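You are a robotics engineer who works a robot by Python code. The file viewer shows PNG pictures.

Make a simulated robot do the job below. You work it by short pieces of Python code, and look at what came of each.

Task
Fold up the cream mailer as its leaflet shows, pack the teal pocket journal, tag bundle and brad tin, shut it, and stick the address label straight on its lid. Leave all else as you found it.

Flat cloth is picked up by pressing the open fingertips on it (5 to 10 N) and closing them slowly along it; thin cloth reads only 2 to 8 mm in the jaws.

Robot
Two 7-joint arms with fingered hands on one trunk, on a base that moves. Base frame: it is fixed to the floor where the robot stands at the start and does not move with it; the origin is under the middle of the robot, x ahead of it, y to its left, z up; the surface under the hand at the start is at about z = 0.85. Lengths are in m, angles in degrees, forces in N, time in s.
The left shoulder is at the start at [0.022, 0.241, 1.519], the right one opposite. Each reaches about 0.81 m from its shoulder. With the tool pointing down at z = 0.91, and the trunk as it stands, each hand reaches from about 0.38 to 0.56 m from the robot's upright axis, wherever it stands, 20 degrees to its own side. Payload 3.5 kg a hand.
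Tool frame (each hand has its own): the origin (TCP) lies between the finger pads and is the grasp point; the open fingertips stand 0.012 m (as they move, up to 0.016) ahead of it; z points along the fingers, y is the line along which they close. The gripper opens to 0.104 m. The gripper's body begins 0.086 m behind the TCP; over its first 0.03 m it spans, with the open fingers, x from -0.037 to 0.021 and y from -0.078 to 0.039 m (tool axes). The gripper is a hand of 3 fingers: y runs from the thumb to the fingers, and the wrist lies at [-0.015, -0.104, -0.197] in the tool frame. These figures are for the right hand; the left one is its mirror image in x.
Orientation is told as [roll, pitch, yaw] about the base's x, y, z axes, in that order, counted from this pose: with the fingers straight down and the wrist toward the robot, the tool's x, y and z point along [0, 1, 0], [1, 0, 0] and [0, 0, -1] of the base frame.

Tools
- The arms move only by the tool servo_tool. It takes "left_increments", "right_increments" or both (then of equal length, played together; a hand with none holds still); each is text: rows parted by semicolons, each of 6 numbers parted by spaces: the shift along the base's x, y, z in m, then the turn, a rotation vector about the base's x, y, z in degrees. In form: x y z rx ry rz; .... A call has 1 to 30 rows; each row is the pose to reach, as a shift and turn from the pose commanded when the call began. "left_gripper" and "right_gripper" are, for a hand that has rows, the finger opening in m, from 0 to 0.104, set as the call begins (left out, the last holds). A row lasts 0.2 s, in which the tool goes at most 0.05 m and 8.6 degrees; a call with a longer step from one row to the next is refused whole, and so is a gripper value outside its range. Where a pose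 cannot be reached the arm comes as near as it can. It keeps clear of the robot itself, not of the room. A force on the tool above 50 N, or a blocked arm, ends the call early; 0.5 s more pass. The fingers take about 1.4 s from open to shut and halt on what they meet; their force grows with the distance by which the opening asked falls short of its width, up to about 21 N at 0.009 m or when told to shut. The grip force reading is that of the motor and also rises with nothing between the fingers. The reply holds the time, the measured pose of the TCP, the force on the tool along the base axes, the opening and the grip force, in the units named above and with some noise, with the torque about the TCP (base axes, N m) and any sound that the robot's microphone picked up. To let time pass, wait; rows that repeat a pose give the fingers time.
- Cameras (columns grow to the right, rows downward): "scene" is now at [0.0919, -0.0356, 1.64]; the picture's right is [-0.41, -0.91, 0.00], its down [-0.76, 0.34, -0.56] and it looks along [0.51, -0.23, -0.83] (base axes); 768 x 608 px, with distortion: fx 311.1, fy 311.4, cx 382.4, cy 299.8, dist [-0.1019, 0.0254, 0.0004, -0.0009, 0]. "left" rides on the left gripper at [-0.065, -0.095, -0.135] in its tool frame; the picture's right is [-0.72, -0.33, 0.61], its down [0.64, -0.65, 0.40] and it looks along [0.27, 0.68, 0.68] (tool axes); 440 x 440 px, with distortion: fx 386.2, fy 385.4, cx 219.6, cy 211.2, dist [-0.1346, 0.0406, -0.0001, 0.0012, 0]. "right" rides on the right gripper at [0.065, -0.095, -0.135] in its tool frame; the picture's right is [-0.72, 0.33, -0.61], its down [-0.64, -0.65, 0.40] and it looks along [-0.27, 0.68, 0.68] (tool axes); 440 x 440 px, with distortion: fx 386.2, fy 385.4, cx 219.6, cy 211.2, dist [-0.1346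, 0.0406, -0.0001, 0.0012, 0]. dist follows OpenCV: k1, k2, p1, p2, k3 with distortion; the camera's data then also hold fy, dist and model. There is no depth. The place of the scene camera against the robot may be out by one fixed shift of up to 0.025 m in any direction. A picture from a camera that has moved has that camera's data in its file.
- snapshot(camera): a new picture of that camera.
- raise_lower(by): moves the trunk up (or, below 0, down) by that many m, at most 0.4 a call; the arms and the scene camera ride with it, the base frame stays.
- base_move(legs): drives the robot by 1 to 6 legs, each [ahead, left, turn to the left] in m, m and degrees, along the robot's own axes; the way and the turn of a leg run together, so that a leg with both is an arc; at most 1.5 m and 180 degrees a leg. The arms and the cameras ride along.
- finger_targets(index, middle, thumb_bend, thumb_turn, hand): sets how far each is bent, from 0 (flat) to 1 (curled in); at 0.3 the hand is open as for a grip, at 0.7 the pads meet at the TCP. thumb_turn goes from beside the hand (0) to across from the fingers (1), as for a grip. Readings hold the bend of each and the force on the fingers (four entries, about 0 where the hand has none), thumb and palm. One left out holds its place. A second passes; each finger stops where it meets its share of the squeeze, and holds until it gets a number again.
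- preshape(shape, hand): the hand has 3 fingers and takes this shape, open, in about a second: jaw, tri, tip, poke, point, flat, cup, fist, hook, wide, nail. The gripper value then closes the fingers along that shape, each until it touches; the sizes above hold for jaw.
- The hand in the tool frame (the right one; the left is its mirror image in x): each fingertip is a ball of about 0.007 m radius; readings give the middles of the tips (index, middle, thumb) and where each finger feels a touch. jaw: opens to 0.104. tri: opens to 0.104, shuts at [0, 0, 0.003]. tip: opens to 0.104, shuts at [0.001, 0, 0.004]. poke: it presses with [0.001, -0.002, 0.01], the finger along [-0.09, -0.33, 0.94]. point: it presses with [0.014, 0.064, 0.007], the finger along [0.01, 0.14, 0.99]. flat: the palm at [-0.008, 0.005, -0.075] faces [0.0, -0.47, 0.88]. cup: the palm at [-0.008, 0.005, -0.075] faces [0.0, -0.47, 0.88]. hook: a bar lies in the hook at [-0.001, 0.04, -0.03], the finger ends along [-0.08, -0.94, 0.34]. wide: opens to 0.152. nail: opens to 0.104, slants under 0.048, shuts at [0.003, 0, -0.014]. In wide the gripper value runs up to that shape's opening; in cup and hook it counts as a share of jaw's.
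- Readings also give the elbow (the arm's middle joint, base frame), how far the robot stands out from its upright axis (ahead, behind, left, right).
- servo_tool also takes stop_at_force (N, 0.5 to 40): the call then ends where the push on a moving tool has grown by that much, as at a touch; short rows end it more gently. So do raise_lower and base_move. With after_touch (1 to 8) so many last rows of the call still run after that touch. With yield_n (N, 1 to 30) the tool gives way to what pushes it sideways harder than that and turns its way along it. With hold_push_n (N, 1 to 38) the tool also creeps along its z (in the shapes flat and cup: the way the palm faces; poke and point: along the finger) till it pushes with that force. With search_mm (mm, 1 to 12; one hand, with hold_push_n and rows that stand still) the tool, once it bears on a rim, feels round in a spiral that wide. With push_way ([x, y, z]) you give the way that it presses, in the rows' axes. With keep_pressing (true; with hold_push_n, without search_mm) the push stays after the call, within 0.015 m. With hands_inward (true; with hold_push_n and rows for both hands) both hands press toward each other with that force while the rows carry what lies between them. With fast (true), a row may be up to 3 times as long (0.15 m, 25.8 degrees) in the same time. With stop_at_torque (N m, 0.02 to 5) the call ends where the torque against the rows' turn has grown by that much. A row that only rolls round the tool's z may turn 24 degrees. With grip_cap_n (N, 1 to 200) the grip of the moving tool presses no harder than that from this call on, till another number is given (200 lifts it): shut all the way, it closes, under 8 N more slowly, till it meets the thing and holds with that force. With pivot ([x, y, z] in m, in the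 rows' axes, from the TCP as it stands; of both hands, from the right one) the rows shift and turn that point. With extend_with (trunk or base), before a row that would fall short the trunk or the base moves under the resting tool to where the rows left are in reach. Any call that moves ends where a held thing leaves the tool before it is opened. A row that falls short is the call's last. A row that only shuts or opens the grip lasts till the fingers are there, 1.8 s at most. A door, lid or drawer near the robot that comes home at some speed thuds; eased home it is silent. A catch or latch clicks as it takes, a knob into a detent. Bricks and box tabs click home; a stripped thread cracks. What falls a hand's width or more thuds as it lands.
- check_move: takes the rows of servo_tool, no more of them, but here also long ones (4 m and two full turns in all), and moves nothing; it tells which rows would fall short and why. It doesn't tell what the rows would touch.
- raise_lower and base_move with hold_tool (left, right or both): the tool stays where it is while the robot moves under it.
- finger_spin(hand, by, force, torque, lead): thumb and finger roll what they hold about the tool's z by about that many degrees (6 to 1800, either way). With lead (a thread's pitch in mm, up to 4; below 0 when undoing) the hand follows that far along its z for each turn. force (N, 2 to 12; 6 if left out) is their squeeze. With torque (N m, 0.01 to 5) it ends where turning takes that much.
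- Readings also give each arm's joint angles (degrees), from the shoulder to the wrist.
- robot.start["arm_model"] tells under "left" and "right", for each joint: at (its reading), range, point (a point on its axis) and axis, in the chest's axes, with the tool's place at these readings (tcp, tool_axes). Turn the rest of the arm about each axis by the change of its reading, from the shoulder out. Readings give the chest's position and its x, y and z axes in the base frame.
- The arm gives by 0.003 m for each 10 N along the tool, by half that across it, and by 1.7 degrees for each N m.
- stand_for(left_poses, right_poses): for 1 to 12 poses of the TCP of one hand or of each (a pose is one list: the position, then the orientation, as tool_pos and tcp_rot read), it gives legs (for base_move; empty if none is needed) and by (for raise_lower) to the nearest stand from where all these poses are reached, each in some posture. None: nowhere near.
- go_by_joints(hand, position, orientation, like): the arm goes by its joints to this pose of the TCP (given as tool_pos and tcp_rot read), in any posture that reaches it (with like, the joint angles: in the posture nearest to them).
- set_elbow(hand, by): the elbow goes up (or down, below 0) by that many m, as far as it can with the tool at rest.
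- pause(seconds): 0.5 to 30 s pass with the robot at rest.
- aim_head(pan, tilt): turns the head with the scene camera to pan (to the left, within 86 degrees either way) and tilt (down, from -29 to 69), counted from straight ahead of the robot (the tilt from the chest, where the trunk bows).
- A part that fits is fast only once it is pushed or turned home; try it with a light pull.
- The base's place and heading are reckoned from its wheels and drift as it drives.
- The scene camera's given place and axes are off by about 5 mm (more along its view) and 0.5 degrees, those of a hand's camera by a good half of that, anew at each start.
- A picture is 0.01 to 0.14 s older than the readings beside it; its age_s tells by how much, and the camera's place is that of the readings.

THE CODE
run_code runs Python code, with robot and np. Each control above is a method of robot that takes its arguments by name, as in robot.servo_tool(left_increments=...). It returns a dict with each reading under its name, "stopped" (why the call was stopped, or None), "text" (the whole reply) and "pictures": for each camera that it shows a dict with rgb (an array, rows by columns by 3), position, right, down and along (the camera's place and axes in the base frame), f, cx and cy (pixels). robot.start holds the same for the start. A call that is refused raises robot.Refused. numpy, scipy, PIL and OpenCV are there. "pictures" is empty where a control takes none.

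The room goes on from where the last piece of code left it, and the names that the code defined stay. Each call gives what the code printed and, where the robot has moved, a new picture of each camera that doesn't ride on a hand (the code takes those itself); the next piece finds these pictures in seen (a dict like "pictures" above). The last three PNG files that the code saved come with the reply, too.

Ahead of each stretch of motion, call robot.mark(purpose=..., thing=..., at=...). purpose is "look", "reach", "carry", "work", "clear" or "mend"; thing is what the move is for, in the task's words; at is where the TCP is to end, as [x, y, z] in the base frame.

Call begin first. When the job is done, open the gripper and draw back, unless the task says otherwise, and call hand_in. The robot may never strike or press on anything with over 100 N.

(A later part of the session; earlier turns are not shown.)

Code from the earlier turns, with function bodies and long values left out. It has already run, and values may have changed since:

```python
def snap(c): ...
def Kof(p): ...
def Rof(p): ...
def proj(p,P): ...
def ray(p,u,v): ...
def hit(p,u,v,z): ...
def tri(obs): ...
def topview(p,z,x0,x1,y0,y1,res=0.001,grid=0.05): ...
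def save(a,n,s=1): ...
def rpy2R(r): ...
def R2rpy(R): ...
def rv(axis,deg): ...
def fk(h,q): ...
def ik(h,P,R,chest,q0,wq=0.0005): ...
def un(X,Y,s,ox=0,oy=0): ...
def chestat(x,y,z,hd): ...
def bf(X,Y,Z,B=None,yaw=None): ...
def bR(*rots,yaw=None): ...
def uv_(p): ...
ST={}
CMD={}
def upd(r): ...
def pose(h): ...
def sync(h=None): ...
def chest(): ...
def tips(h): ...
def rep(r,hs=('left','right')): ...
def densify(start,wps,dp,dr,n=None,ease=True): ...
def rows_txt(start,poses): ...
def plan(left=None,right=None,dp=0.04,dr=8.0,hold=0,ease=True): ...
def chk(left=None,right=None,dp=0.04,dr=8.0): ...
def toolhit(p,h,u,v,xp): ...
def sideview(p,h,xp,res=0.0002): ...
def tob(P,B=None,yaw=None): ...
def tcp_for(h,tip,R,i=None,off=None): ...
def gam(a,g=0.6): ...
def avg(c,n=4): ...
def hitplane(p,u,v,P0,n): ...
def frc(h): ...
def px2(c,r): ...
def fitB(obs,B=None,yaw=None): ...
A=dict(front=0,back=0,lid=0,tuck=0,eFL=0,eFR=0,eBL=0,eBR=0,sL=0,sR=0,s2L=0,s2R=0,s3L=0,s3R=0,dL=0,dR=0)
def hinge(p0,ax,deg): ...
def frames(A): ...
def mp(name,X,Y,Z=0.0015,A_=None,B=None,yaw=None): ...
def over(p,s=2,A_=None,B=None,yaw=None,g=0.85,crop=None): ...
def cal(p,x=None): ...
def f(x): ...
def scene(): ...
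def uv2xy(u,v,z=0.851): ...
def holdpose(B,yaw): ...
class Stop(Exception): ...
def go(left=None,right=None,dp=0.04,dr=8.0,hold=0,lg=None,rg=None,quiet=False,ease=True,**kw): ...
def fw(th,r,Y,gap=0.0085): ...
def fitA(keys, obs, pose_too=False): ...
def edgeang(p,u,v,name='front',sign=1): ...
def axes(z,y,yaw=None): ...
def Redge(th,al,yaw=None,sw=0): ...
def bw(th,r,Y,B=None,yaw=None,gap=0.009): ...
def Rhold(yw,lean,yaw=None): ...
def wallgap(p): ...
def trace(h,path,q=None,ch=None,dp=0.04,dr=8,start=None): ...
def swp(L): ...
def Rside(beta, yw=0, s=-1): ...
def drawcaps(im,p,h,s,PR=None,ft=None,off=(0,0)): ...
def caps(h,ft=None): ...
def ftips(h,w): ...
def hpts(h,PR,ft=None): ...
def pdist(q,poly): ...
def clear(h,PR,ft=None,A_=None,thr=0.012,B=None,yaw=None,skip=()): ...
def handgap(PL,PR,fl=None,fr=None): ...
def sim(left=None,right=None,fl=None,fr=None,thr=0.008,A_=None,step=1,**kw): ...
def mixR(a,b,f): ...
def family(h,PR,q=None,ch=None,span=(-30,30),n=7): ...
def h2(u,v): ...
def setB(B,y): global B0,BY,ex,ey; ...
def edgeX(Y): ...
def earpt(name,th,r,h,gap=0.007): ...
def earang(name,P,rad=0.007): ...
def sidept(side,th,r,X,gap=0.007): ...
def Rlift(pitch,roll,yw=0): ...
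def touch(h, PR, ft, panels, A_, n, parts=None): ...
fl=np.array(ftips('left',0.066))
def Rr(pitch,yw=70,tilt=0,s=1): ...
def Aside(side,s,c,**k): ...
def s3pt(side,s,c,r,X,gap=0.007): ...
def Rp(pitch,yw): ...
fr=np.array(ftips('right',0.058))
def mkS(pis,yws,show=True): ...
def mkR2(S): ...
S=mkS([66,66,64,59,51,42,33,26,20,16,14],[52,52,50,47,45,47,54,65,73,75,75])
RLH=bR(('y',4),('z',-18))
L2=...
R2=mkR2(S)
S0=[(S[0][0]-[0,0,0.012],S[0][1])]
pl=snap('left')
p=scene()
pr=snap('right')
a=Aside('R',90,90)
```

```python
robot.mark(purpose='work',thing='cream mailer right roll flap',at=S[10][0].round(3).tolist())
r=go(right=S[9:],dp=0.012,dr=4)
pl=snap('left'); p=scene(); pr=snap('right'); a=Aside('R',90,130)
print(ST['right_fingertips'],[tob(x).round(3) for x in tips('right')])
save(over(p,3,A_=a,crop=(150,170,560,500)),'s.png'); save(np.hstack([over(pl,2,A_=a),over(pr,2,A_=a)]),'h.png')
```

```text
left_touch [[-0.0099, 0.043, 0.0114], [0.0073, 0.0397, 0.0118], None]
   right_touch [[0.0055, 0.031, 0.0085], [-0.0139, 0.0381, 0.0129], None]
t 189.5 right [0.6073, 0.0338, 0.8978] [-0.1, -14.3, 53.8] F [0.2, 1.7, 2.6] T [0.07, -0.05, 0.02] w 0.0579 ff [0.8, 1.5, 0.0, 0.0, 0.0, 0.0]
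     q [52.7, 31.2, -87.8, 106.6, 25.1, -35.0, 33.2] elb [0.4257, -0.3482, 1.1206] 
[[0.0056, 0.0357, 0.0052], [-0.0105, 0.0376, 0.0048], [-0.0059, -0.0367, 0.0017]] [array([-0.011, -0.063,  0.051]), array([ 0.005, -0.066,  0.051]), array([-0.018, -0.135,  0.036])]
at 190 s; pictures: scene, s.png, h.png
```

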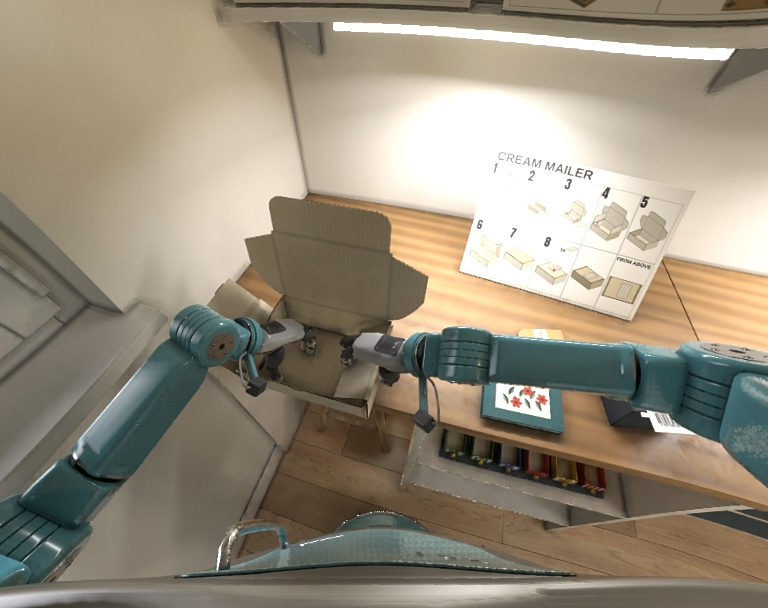

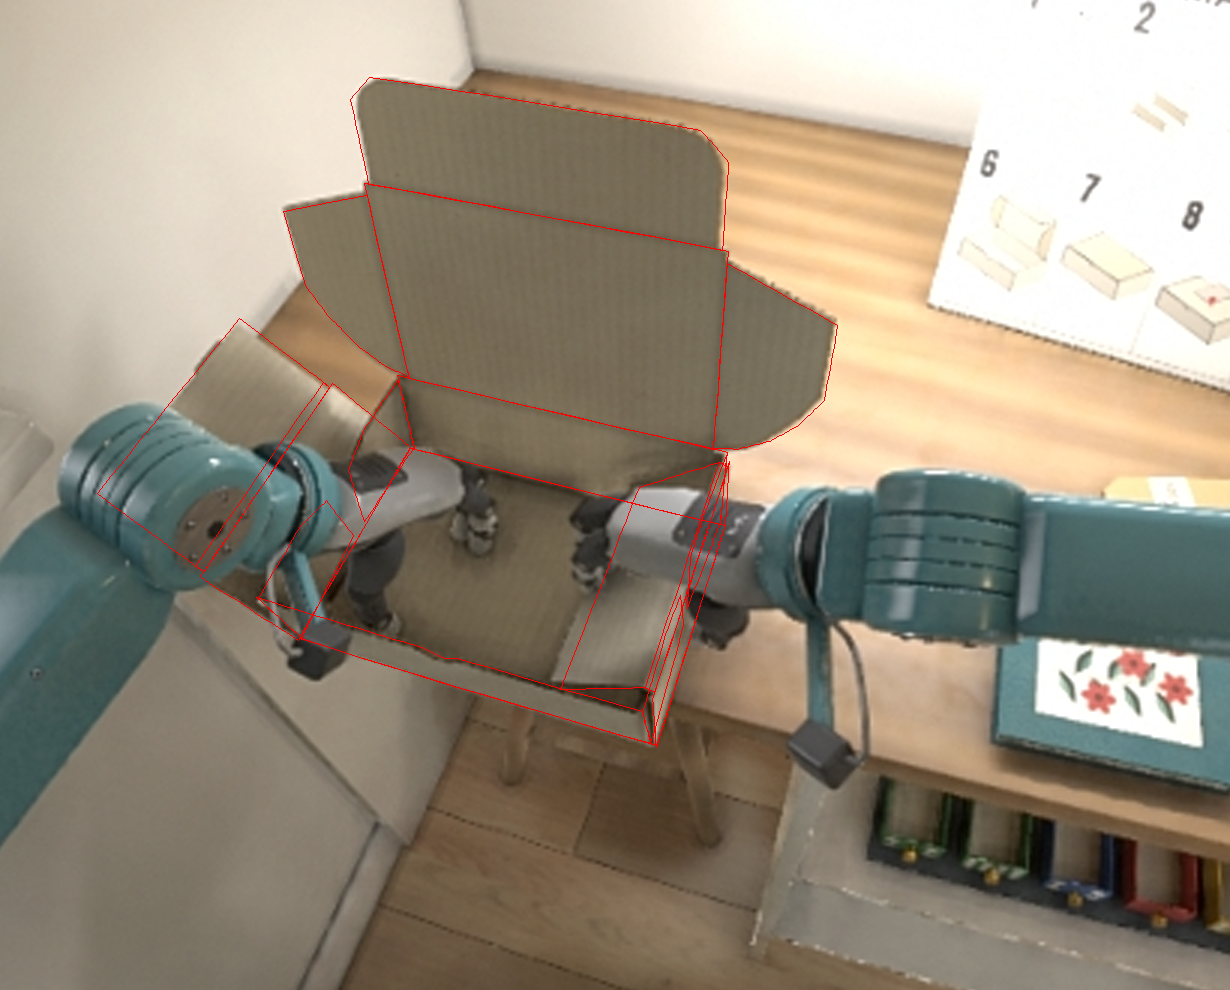

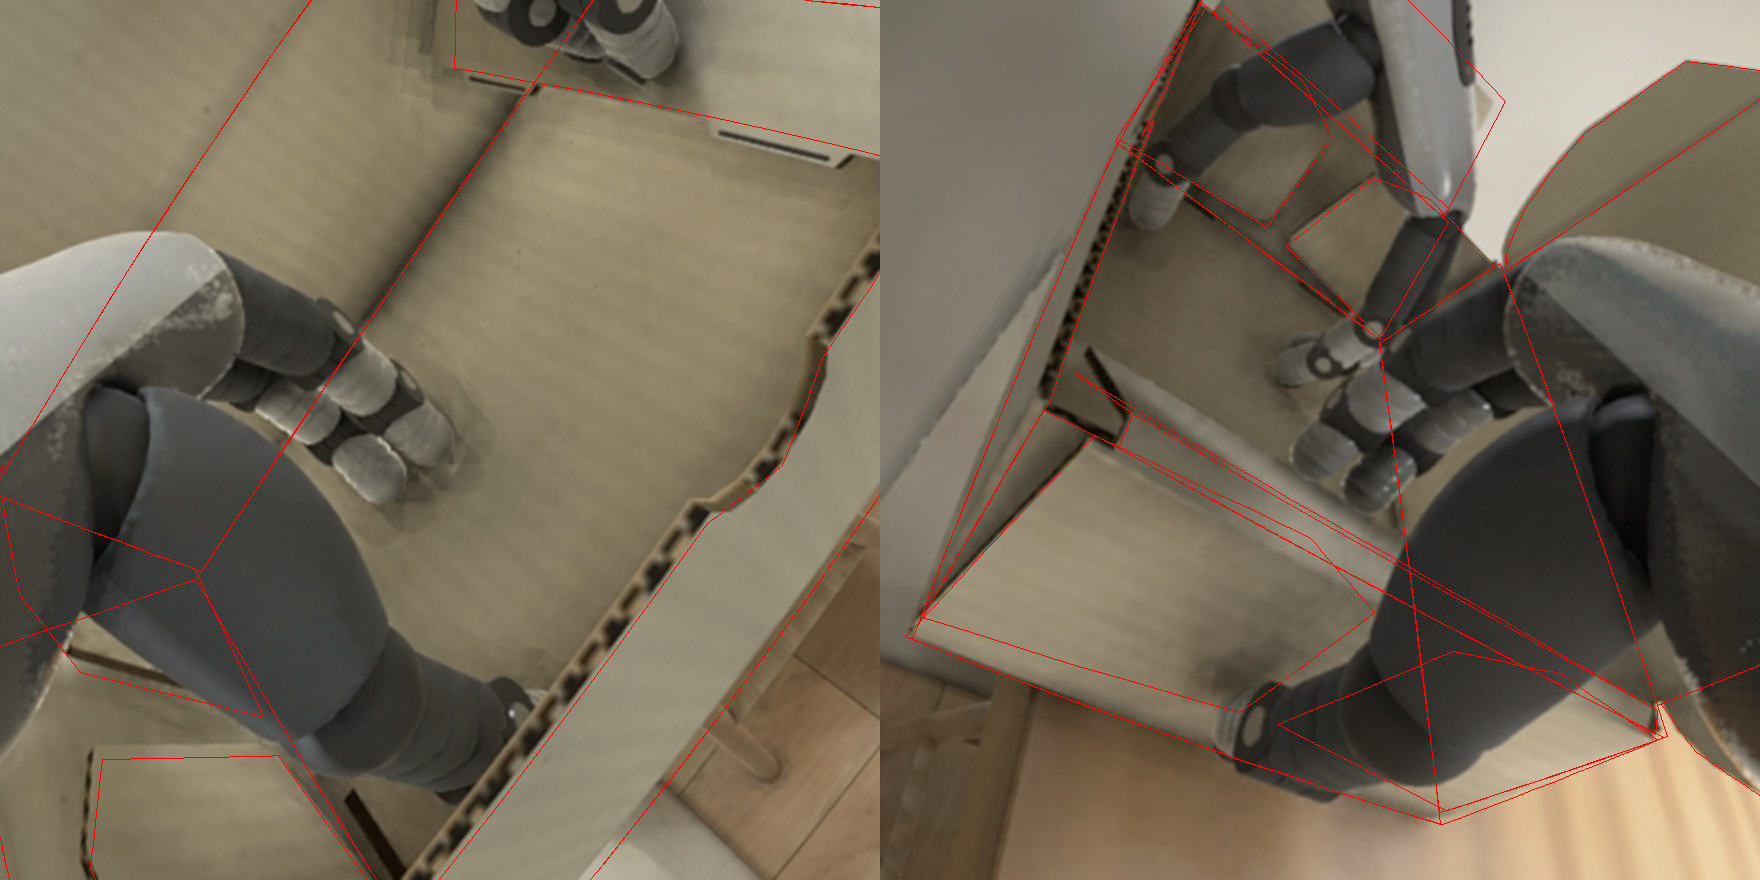

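```python
Rk=Rp(13,77)
K=[(bf(-0.010,-0.108,0.039),mixR(CMD['right'][1],Rk,0.5)),(bf(-0.008,-0.1185,0.034),Rk)]
robot.mark(purpose='work',thing='cream mailer right roll flap',at=K[-1][0].round(3).tolist())
r=go(right=K,dp=0.006,dr=4,hold=4,rg=0.0,grip_cap_n=14,ease=False)
print(r['text'][:600])
pl=snap('left'); p=scene(); pr=snap('right'); a=Aside('R',90,180)
print(ST['right_fingertips'],[tob(x).round(3) for x in tips('right')])
save(over(p,3,A_=a,crop=(150,170,560,500)),'s.png'); save(np.hstack([over(pl,2,A_=a),over(pr,2,A_=a)]),'h.png')
```

```text
left_mean force [-2.26, 0.88, 14.27]
   left_touch [[-0.0103, 0.0425, 0.0112], [0.0067, 0.0406, 0.0119], None]
   right_mean force [0.84, 4.61, 0.65]
   right_touch [[0.0059, 0.0321, 0.0063], [-0.0128, 0.0356, 0.0058], None]
t 191.4 right [0.6046, 0.0128, 0.8882] [-0.2, -13.3, 55.7] F [1.2, 5.6, 0.7] T [-0.03, -0.02, 0.07] w 0.0532 ff [2.6, 1.9, 0.0, 0.1, 0.0, 0.0]
     q [54.4, 34.0, -90.5, 105.8, 28.9, -30.9, 29.7] elb [0.427, -0.3628, 1.1296] 
t: 191.4
left_tool_pos: [0.6552, 0.1757, 0.8666]
left_tcp_rot: [0.7, 2.6, -39.3]
left_wrist_force: [-2.6, -0.8, 14.2]
left_mean force: [-2.26, 0.88, 14.27]
left_still pressing with: 14
left_ft_torque: [-0.33, -0.48, -0.04]
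left_width: 0.0662
left_grasp_force: 0.0
left_shape: wide
left_bend: [0.45, 0.44, 0.44, 0.99]
left_finger forces: [2.6, 11.9, 0.0, 0.1, 0.0, 0.0]
left_fingertips: [[-0.0062, 0.0401, 0.0034], [0.0112, 0.0404, 0.0041], [-0.0004, -0.0404, 0.003]]
left_touch: [[-0.0103, 0.0425, 0.0112], [0.0067, 0.0406, 0.0119], -]
left_joint angles: [13.2, 26.8, -25.7, 107.6, 30.1, -68.6, -3.2]
[[0.0068, 0.0365, 0.0036], [-0.0111, 0.0405, 0.0037], [0.0003, -0.0262, 0.0023]] [array([-0.008, -0.083,  0.042]), array([ 0.01 , -0.083,  0.043]), array([-0.016, -0.144,  0.029])]
at 192 s; pictures: scene, s.png, h.png
```

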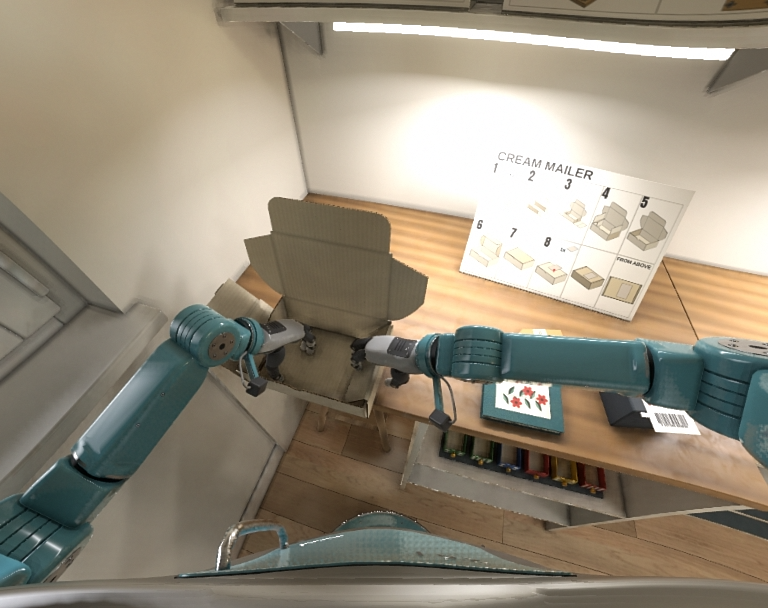

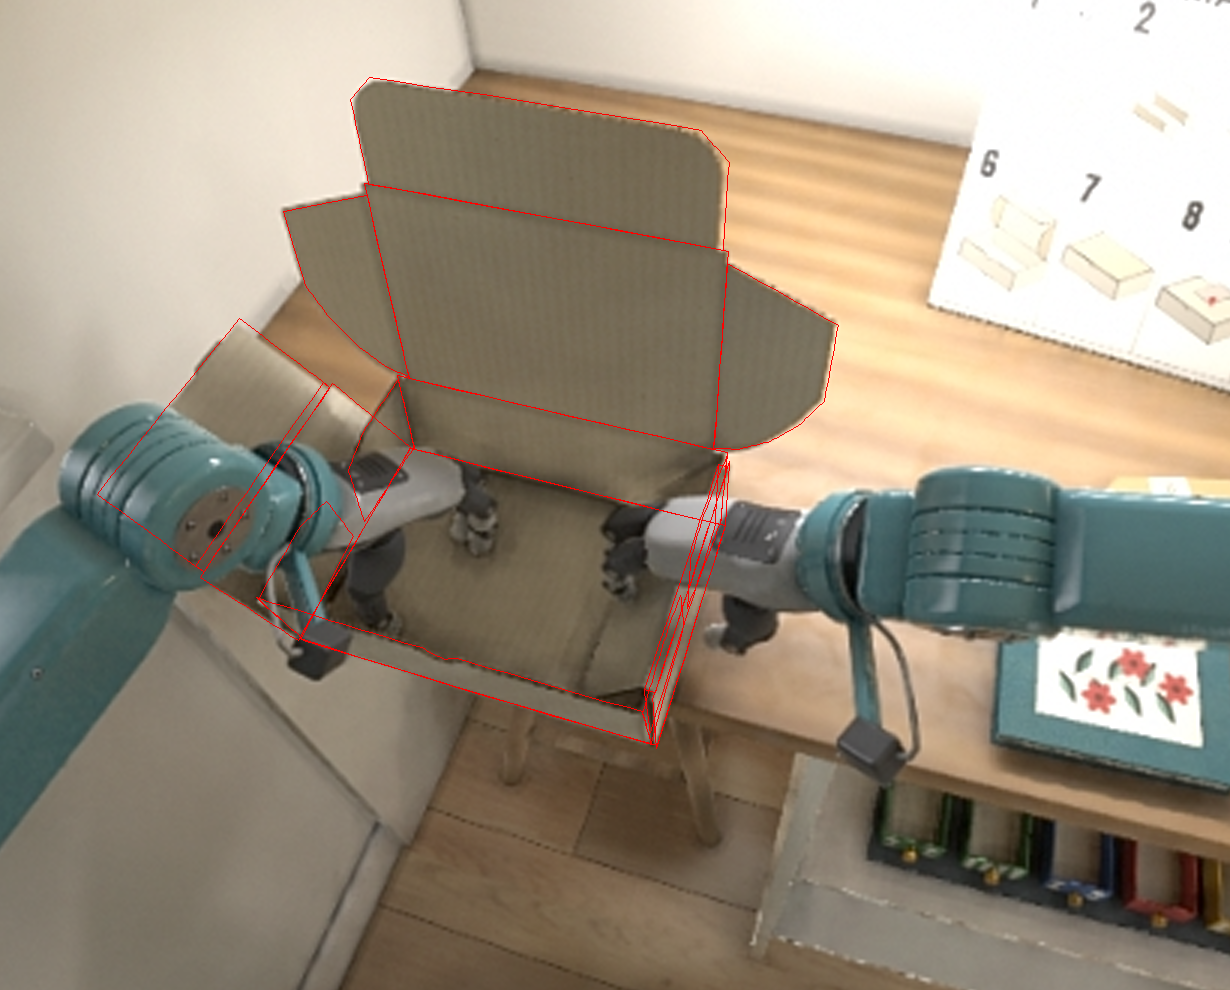

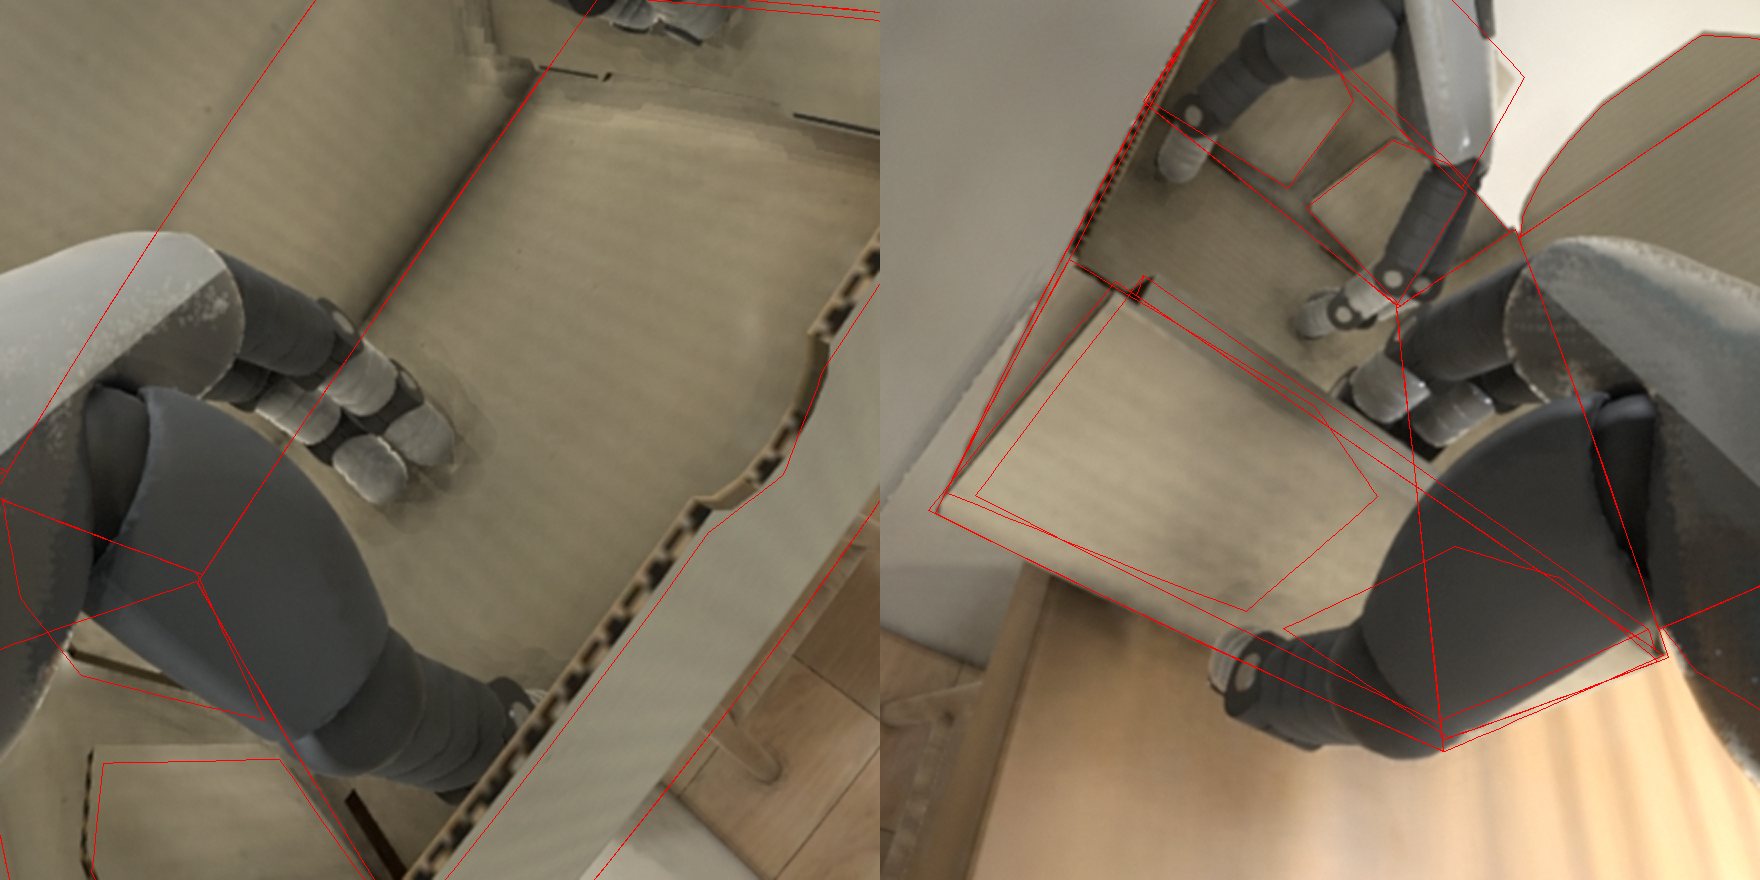

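```python
print(ST['right_bend'],ST['right_shape'],ST['right_grasp_force'])
r=upd(robot.finger_targets(hand='right',index=0.72,middle=0.72,thumb_bend=0.70)); rep(r,('right',)); print(r['right_bend'])
print([l for l in r['text'].split('\n') if 'sound' in l or 'click' in l])
pl=snap('left'); p=scene(); pr=snap('right'); a=Aside('R',90,180)
print(ST['right_fingertips'],[tob(x).round(3) for x in tips('right')])
save(over(p,3,A_=a,crop=(150,170,560,500)),'s.png'); save(np.hstack([over(pl,2,A_=a),over(pr,2,A_=a)]),'h.png')
```

```text
[0.47, 0.45, 0.54, 1.0] wide 5.4
   left_mean force [-1.44, 0.25, 14.23]
   left_touch [[-0.0085, 0.0424, 0.0121], [0.008, 0.0398, 0.0121], None]
   right_mean force [0.02, 2.88, 0.62]
   right_touch [[0.0064, 0.0295, 0.0059], [-0.012, 0.0333, 0.0079], [0.0023, -0.0041, 0.0058]]
t 195.1 right [0.6045, 0.0113, 0.8859] [-0.2, -13.1, 55.6] F [-2.0, -1.4, 0.7] T [-0.06, 0.03, 0.1] w 0.0291 ff [2.8, 3.3, 0.0, 0.0, 9.4, 0.1]
     q [54.4, 34.3, -90.6, 105.9, 29.0, -31.1, 29.7] elb [0.4235, -0.3659, 1.1306] 
[0.49, 0.46, 0.71, 1.0]
[]
[[0.0066, 0.0351, 0.0045], [-0.0115, 0.0381, 0.0049], [0.0009, -0.0101, 0.0033]] [array([-0.008, -0.085,  0.038]), array([ 0.011, -0.087,  0.039]), array([-0.012, -0.13 ,  0.029])]
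at 195 s; pictures: scene, s.png, h.png
```

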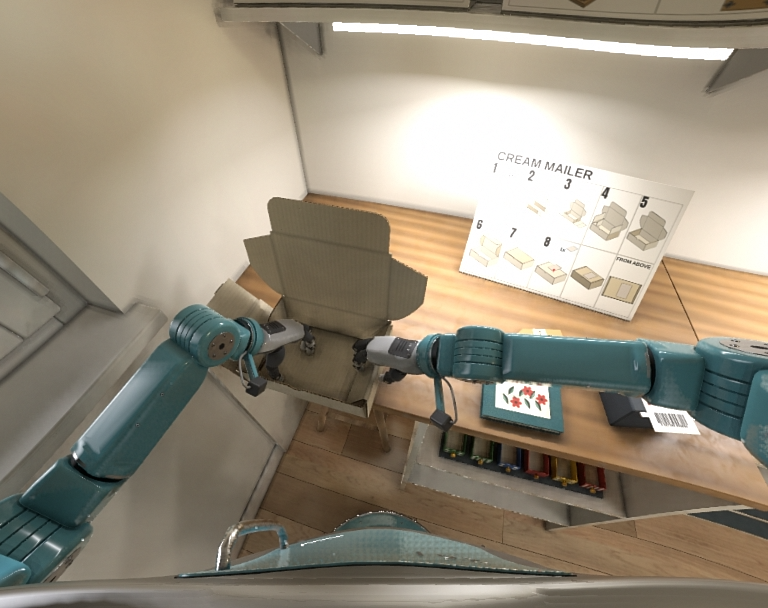

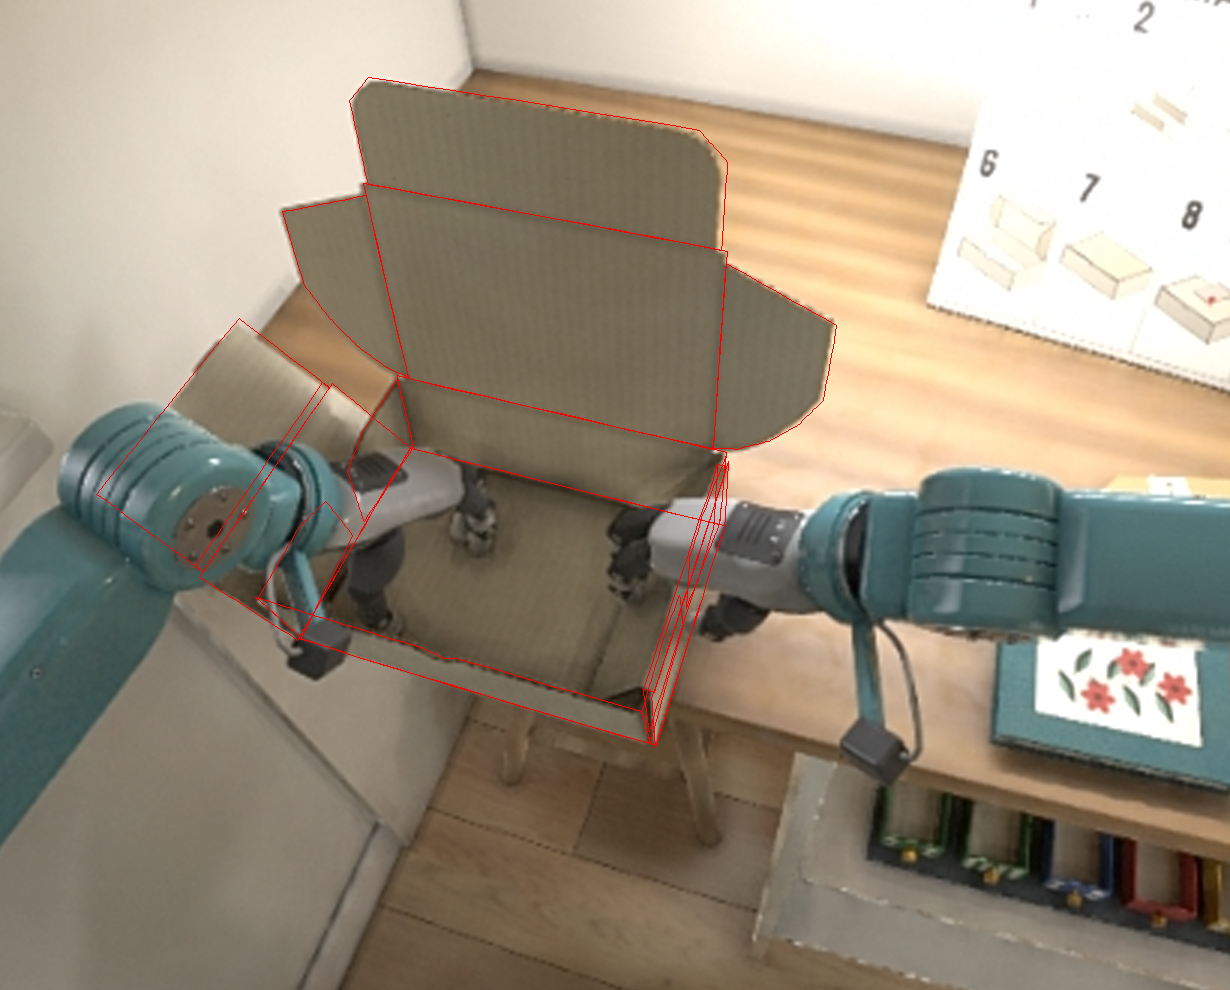

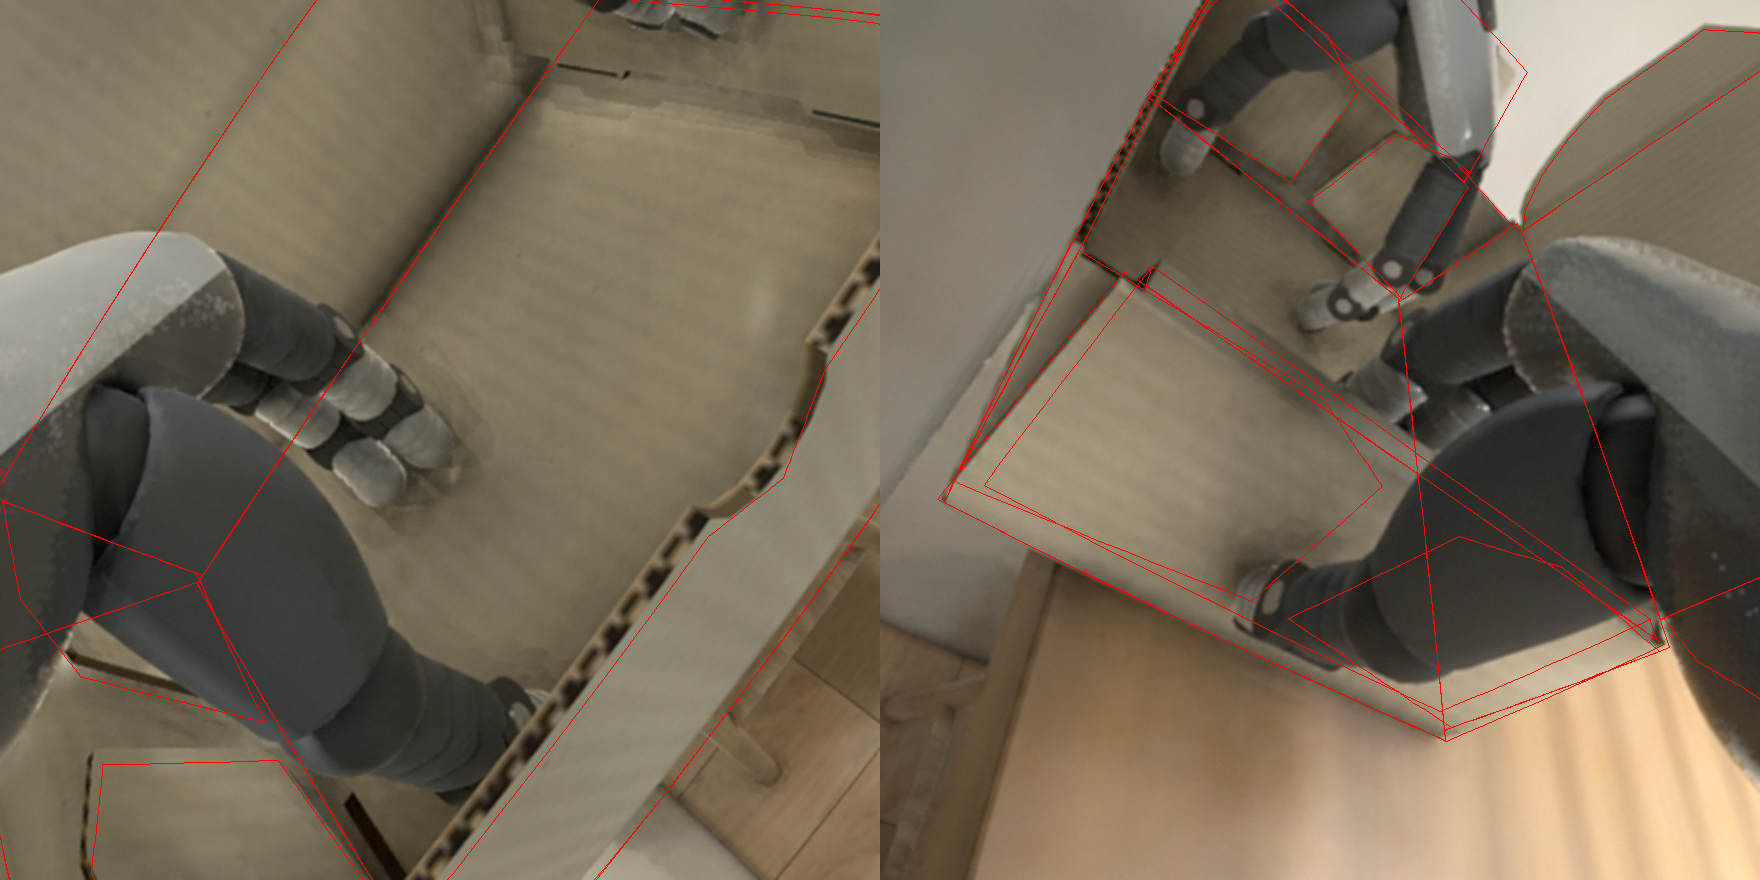

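```python
print('\n'.join(l for l in r['text'].split('\n') if not l.startswith('left_')))
def avgsnap(c,n=6):
    ps=[snap(c) for _ in range(n)]; q=dict(ps[-1]); q['rgb']=np.mean([x['rgb'] for x in ps],0).astype(np.uint8); return cal(q) if c=='scene' else q
p=avgsnap('scene'); pl=avgsnap('left'); pr=avgsnap('right')
save(gam(p['rgb'],0.7)[305:425,315:425],'s.png',9)
save(gam(pl['rgb'],0.7)[0:110,220:440],'a.png',6)
save(gam(pr['rgb'],0.7)[90:260,10:230],'b.png',6)
```

```text
t: 195.1
right_tool_pos: [0.6045, 0.0113, 0.8859]
right_tcp_rot: [-0.2, -13.1, 55.6]
right_wrist_force: [-2.0, -1.4, 0.7]
right_mean force: [0.02, 2.88, 0.62]
right_ft_torque: [-0.06, 0.03, 0.1]
right_width: 0.0291
right_grasp_force: 7.8
right_shape: fingers
right_bend: [0.49, 0.46, 0.71, 1.0]
right_finger forces: [2.8, 3.3, 0.0, 0.0, 9.4, 0.1]
right_fingertips: [[0.0066, 0.0351, 0.0045], [-0.0115, 0.0381, 0.0049], [0.0009, -0.0101, 0.0033]]
right_touch: [[0.0064, 0.0295, 0.0059], [-0.012, 0.0333, 0.0079], [0.0023, -0.0041, 0.0058]]
right_joint angles: [54.4, 34.3, -90.6, 105.9, 29.0, -31.1, 29.7]
right_elbow: [0.4235, -0.3659, 1.1306]
trunk travel left (down, up): [-0.392, 0.362]
robot x, y, heading: [0.2103, 0.0461, -5.2]
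stands out: [0.5, 0.24, 0.437, 0.446]
chest position: [0.2334, 0.0419, 1.2985]
chest axes: [[0.9937, -0.0921, -0.064], [0.0923, 0.9957, 0.0004], [0.0636, -0.0063, 0.998]]
head pan, tilt: [0.0, 50.0]
at 195 s; pictures: s.png, a.png, b.png
```

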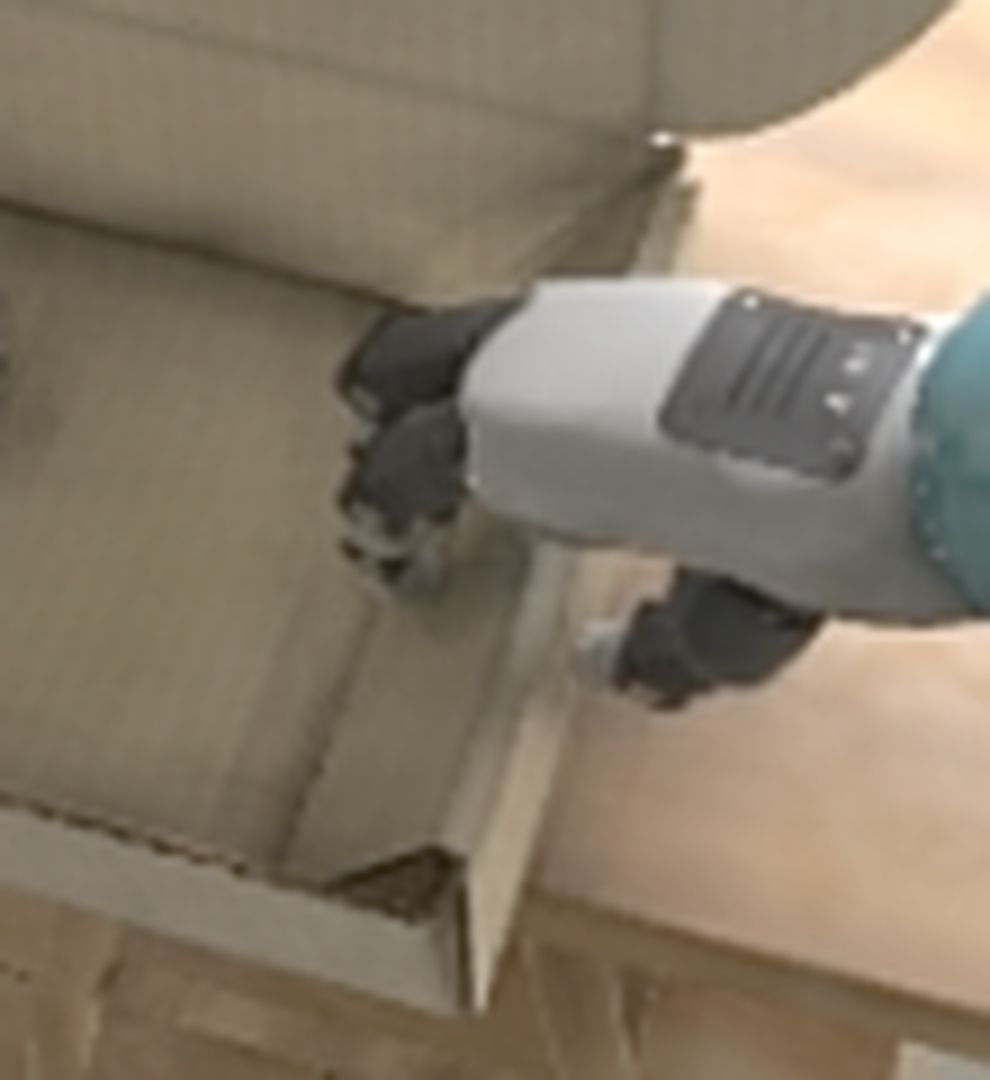

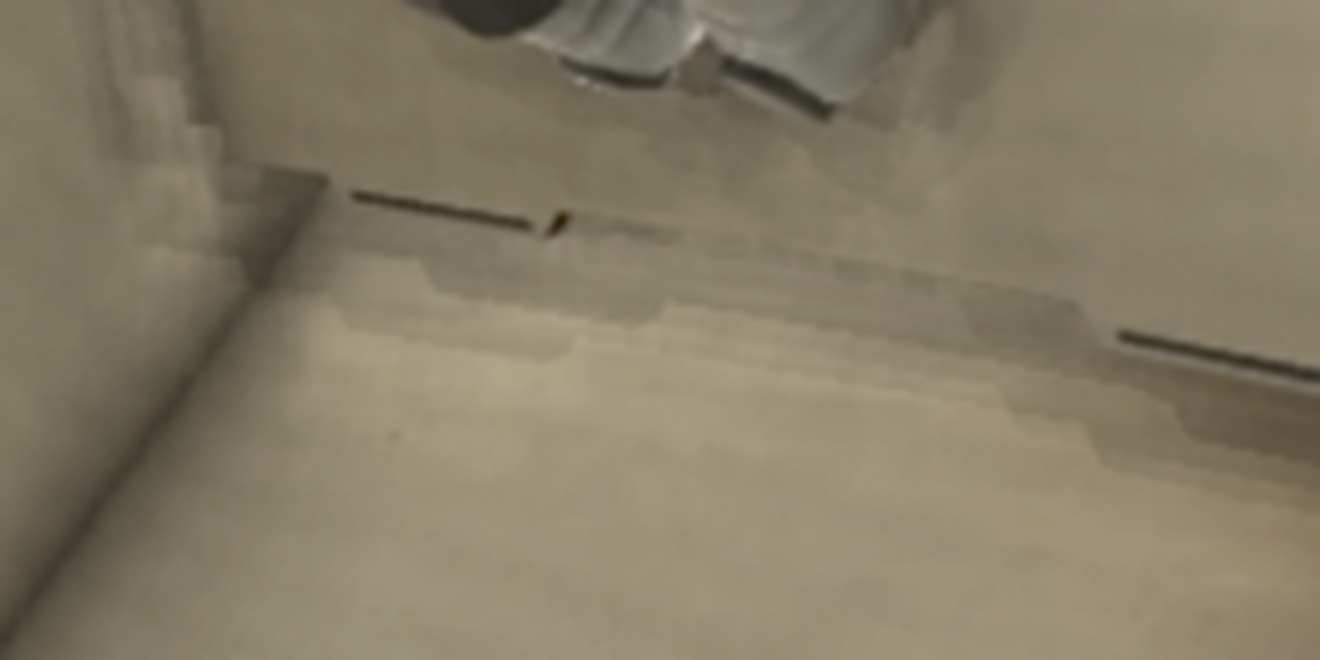

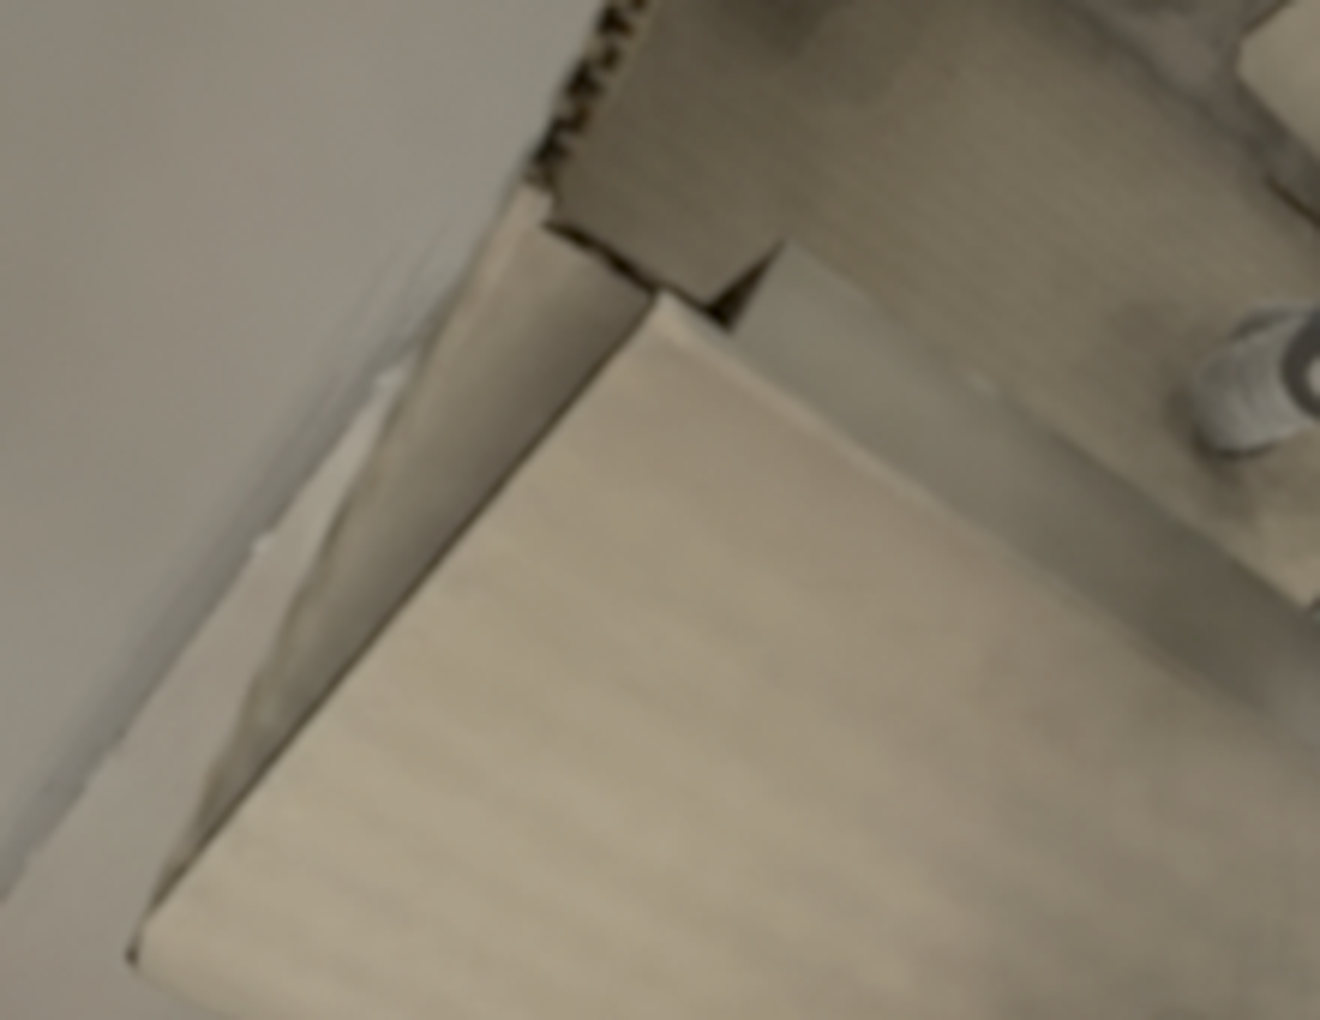

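```python
r=go(right=[(CMD['right'][0]-[0,0,0.002],CMD['right'][1])],hold=5,rg=0.0,grip_cap_n=200)
def snd(r): print([l for l in r['text'].split('\n') if 'sound' in l or 'click' in l or 'heard' in l])
snd(r); print(r['right_bend'],r['right_grasp_force'],[tob(x).round(3) for x in tips('right')])
pl=snap('left'); p=scene(); pr=snap('right'); a=Aside('R',90,180)
save(over(p,3,A_=a,crop=(150,170,560,500)),'s.png'); save(np.hstack([over(pl,2,A_=a),over(pr,2,A_=a)]),'h.png')
```

```text
left_mean force [-0.54, 1.12, 13.5]
   left_touch [[-0.0099, 0.0426, 0.0115], [0.0067, 0.0404, 0.0114], None]
   right_mean force [-3.91, -3.65, 1.3]
   right_touch [[0.0047, 0.0268, 0.0052], [-0.0118, 0.03, 0.0051], [0.0026, -0.0033, 0.0028]]
t 196.5 right [0.6038, 0.0116, 0.8842] [-0.3, -12.8, 55.7] F [-4.2, -3.8, 1.6] T [-0.04, 0.05, 0.09] w 0.0308 ff [9.8, 4.1, 0.0, 0.0, 19.6, 0.0]
     q [54.5, 34.2, -90.8, 105.6, 29.2, -31.0, 29.4] elb [0.4233, -0.3608, 1.1285] 
[]
[0.52, 0.49, 0.69, 1.0] 21.2 [array([-0.009, -0.09 ,  0.036]), array([ 0.009, -0.089,  0.037]), array([-0.012, -0.127,  0.03 ])]
at 197 s; pictures: scene, s.png, h.png
```

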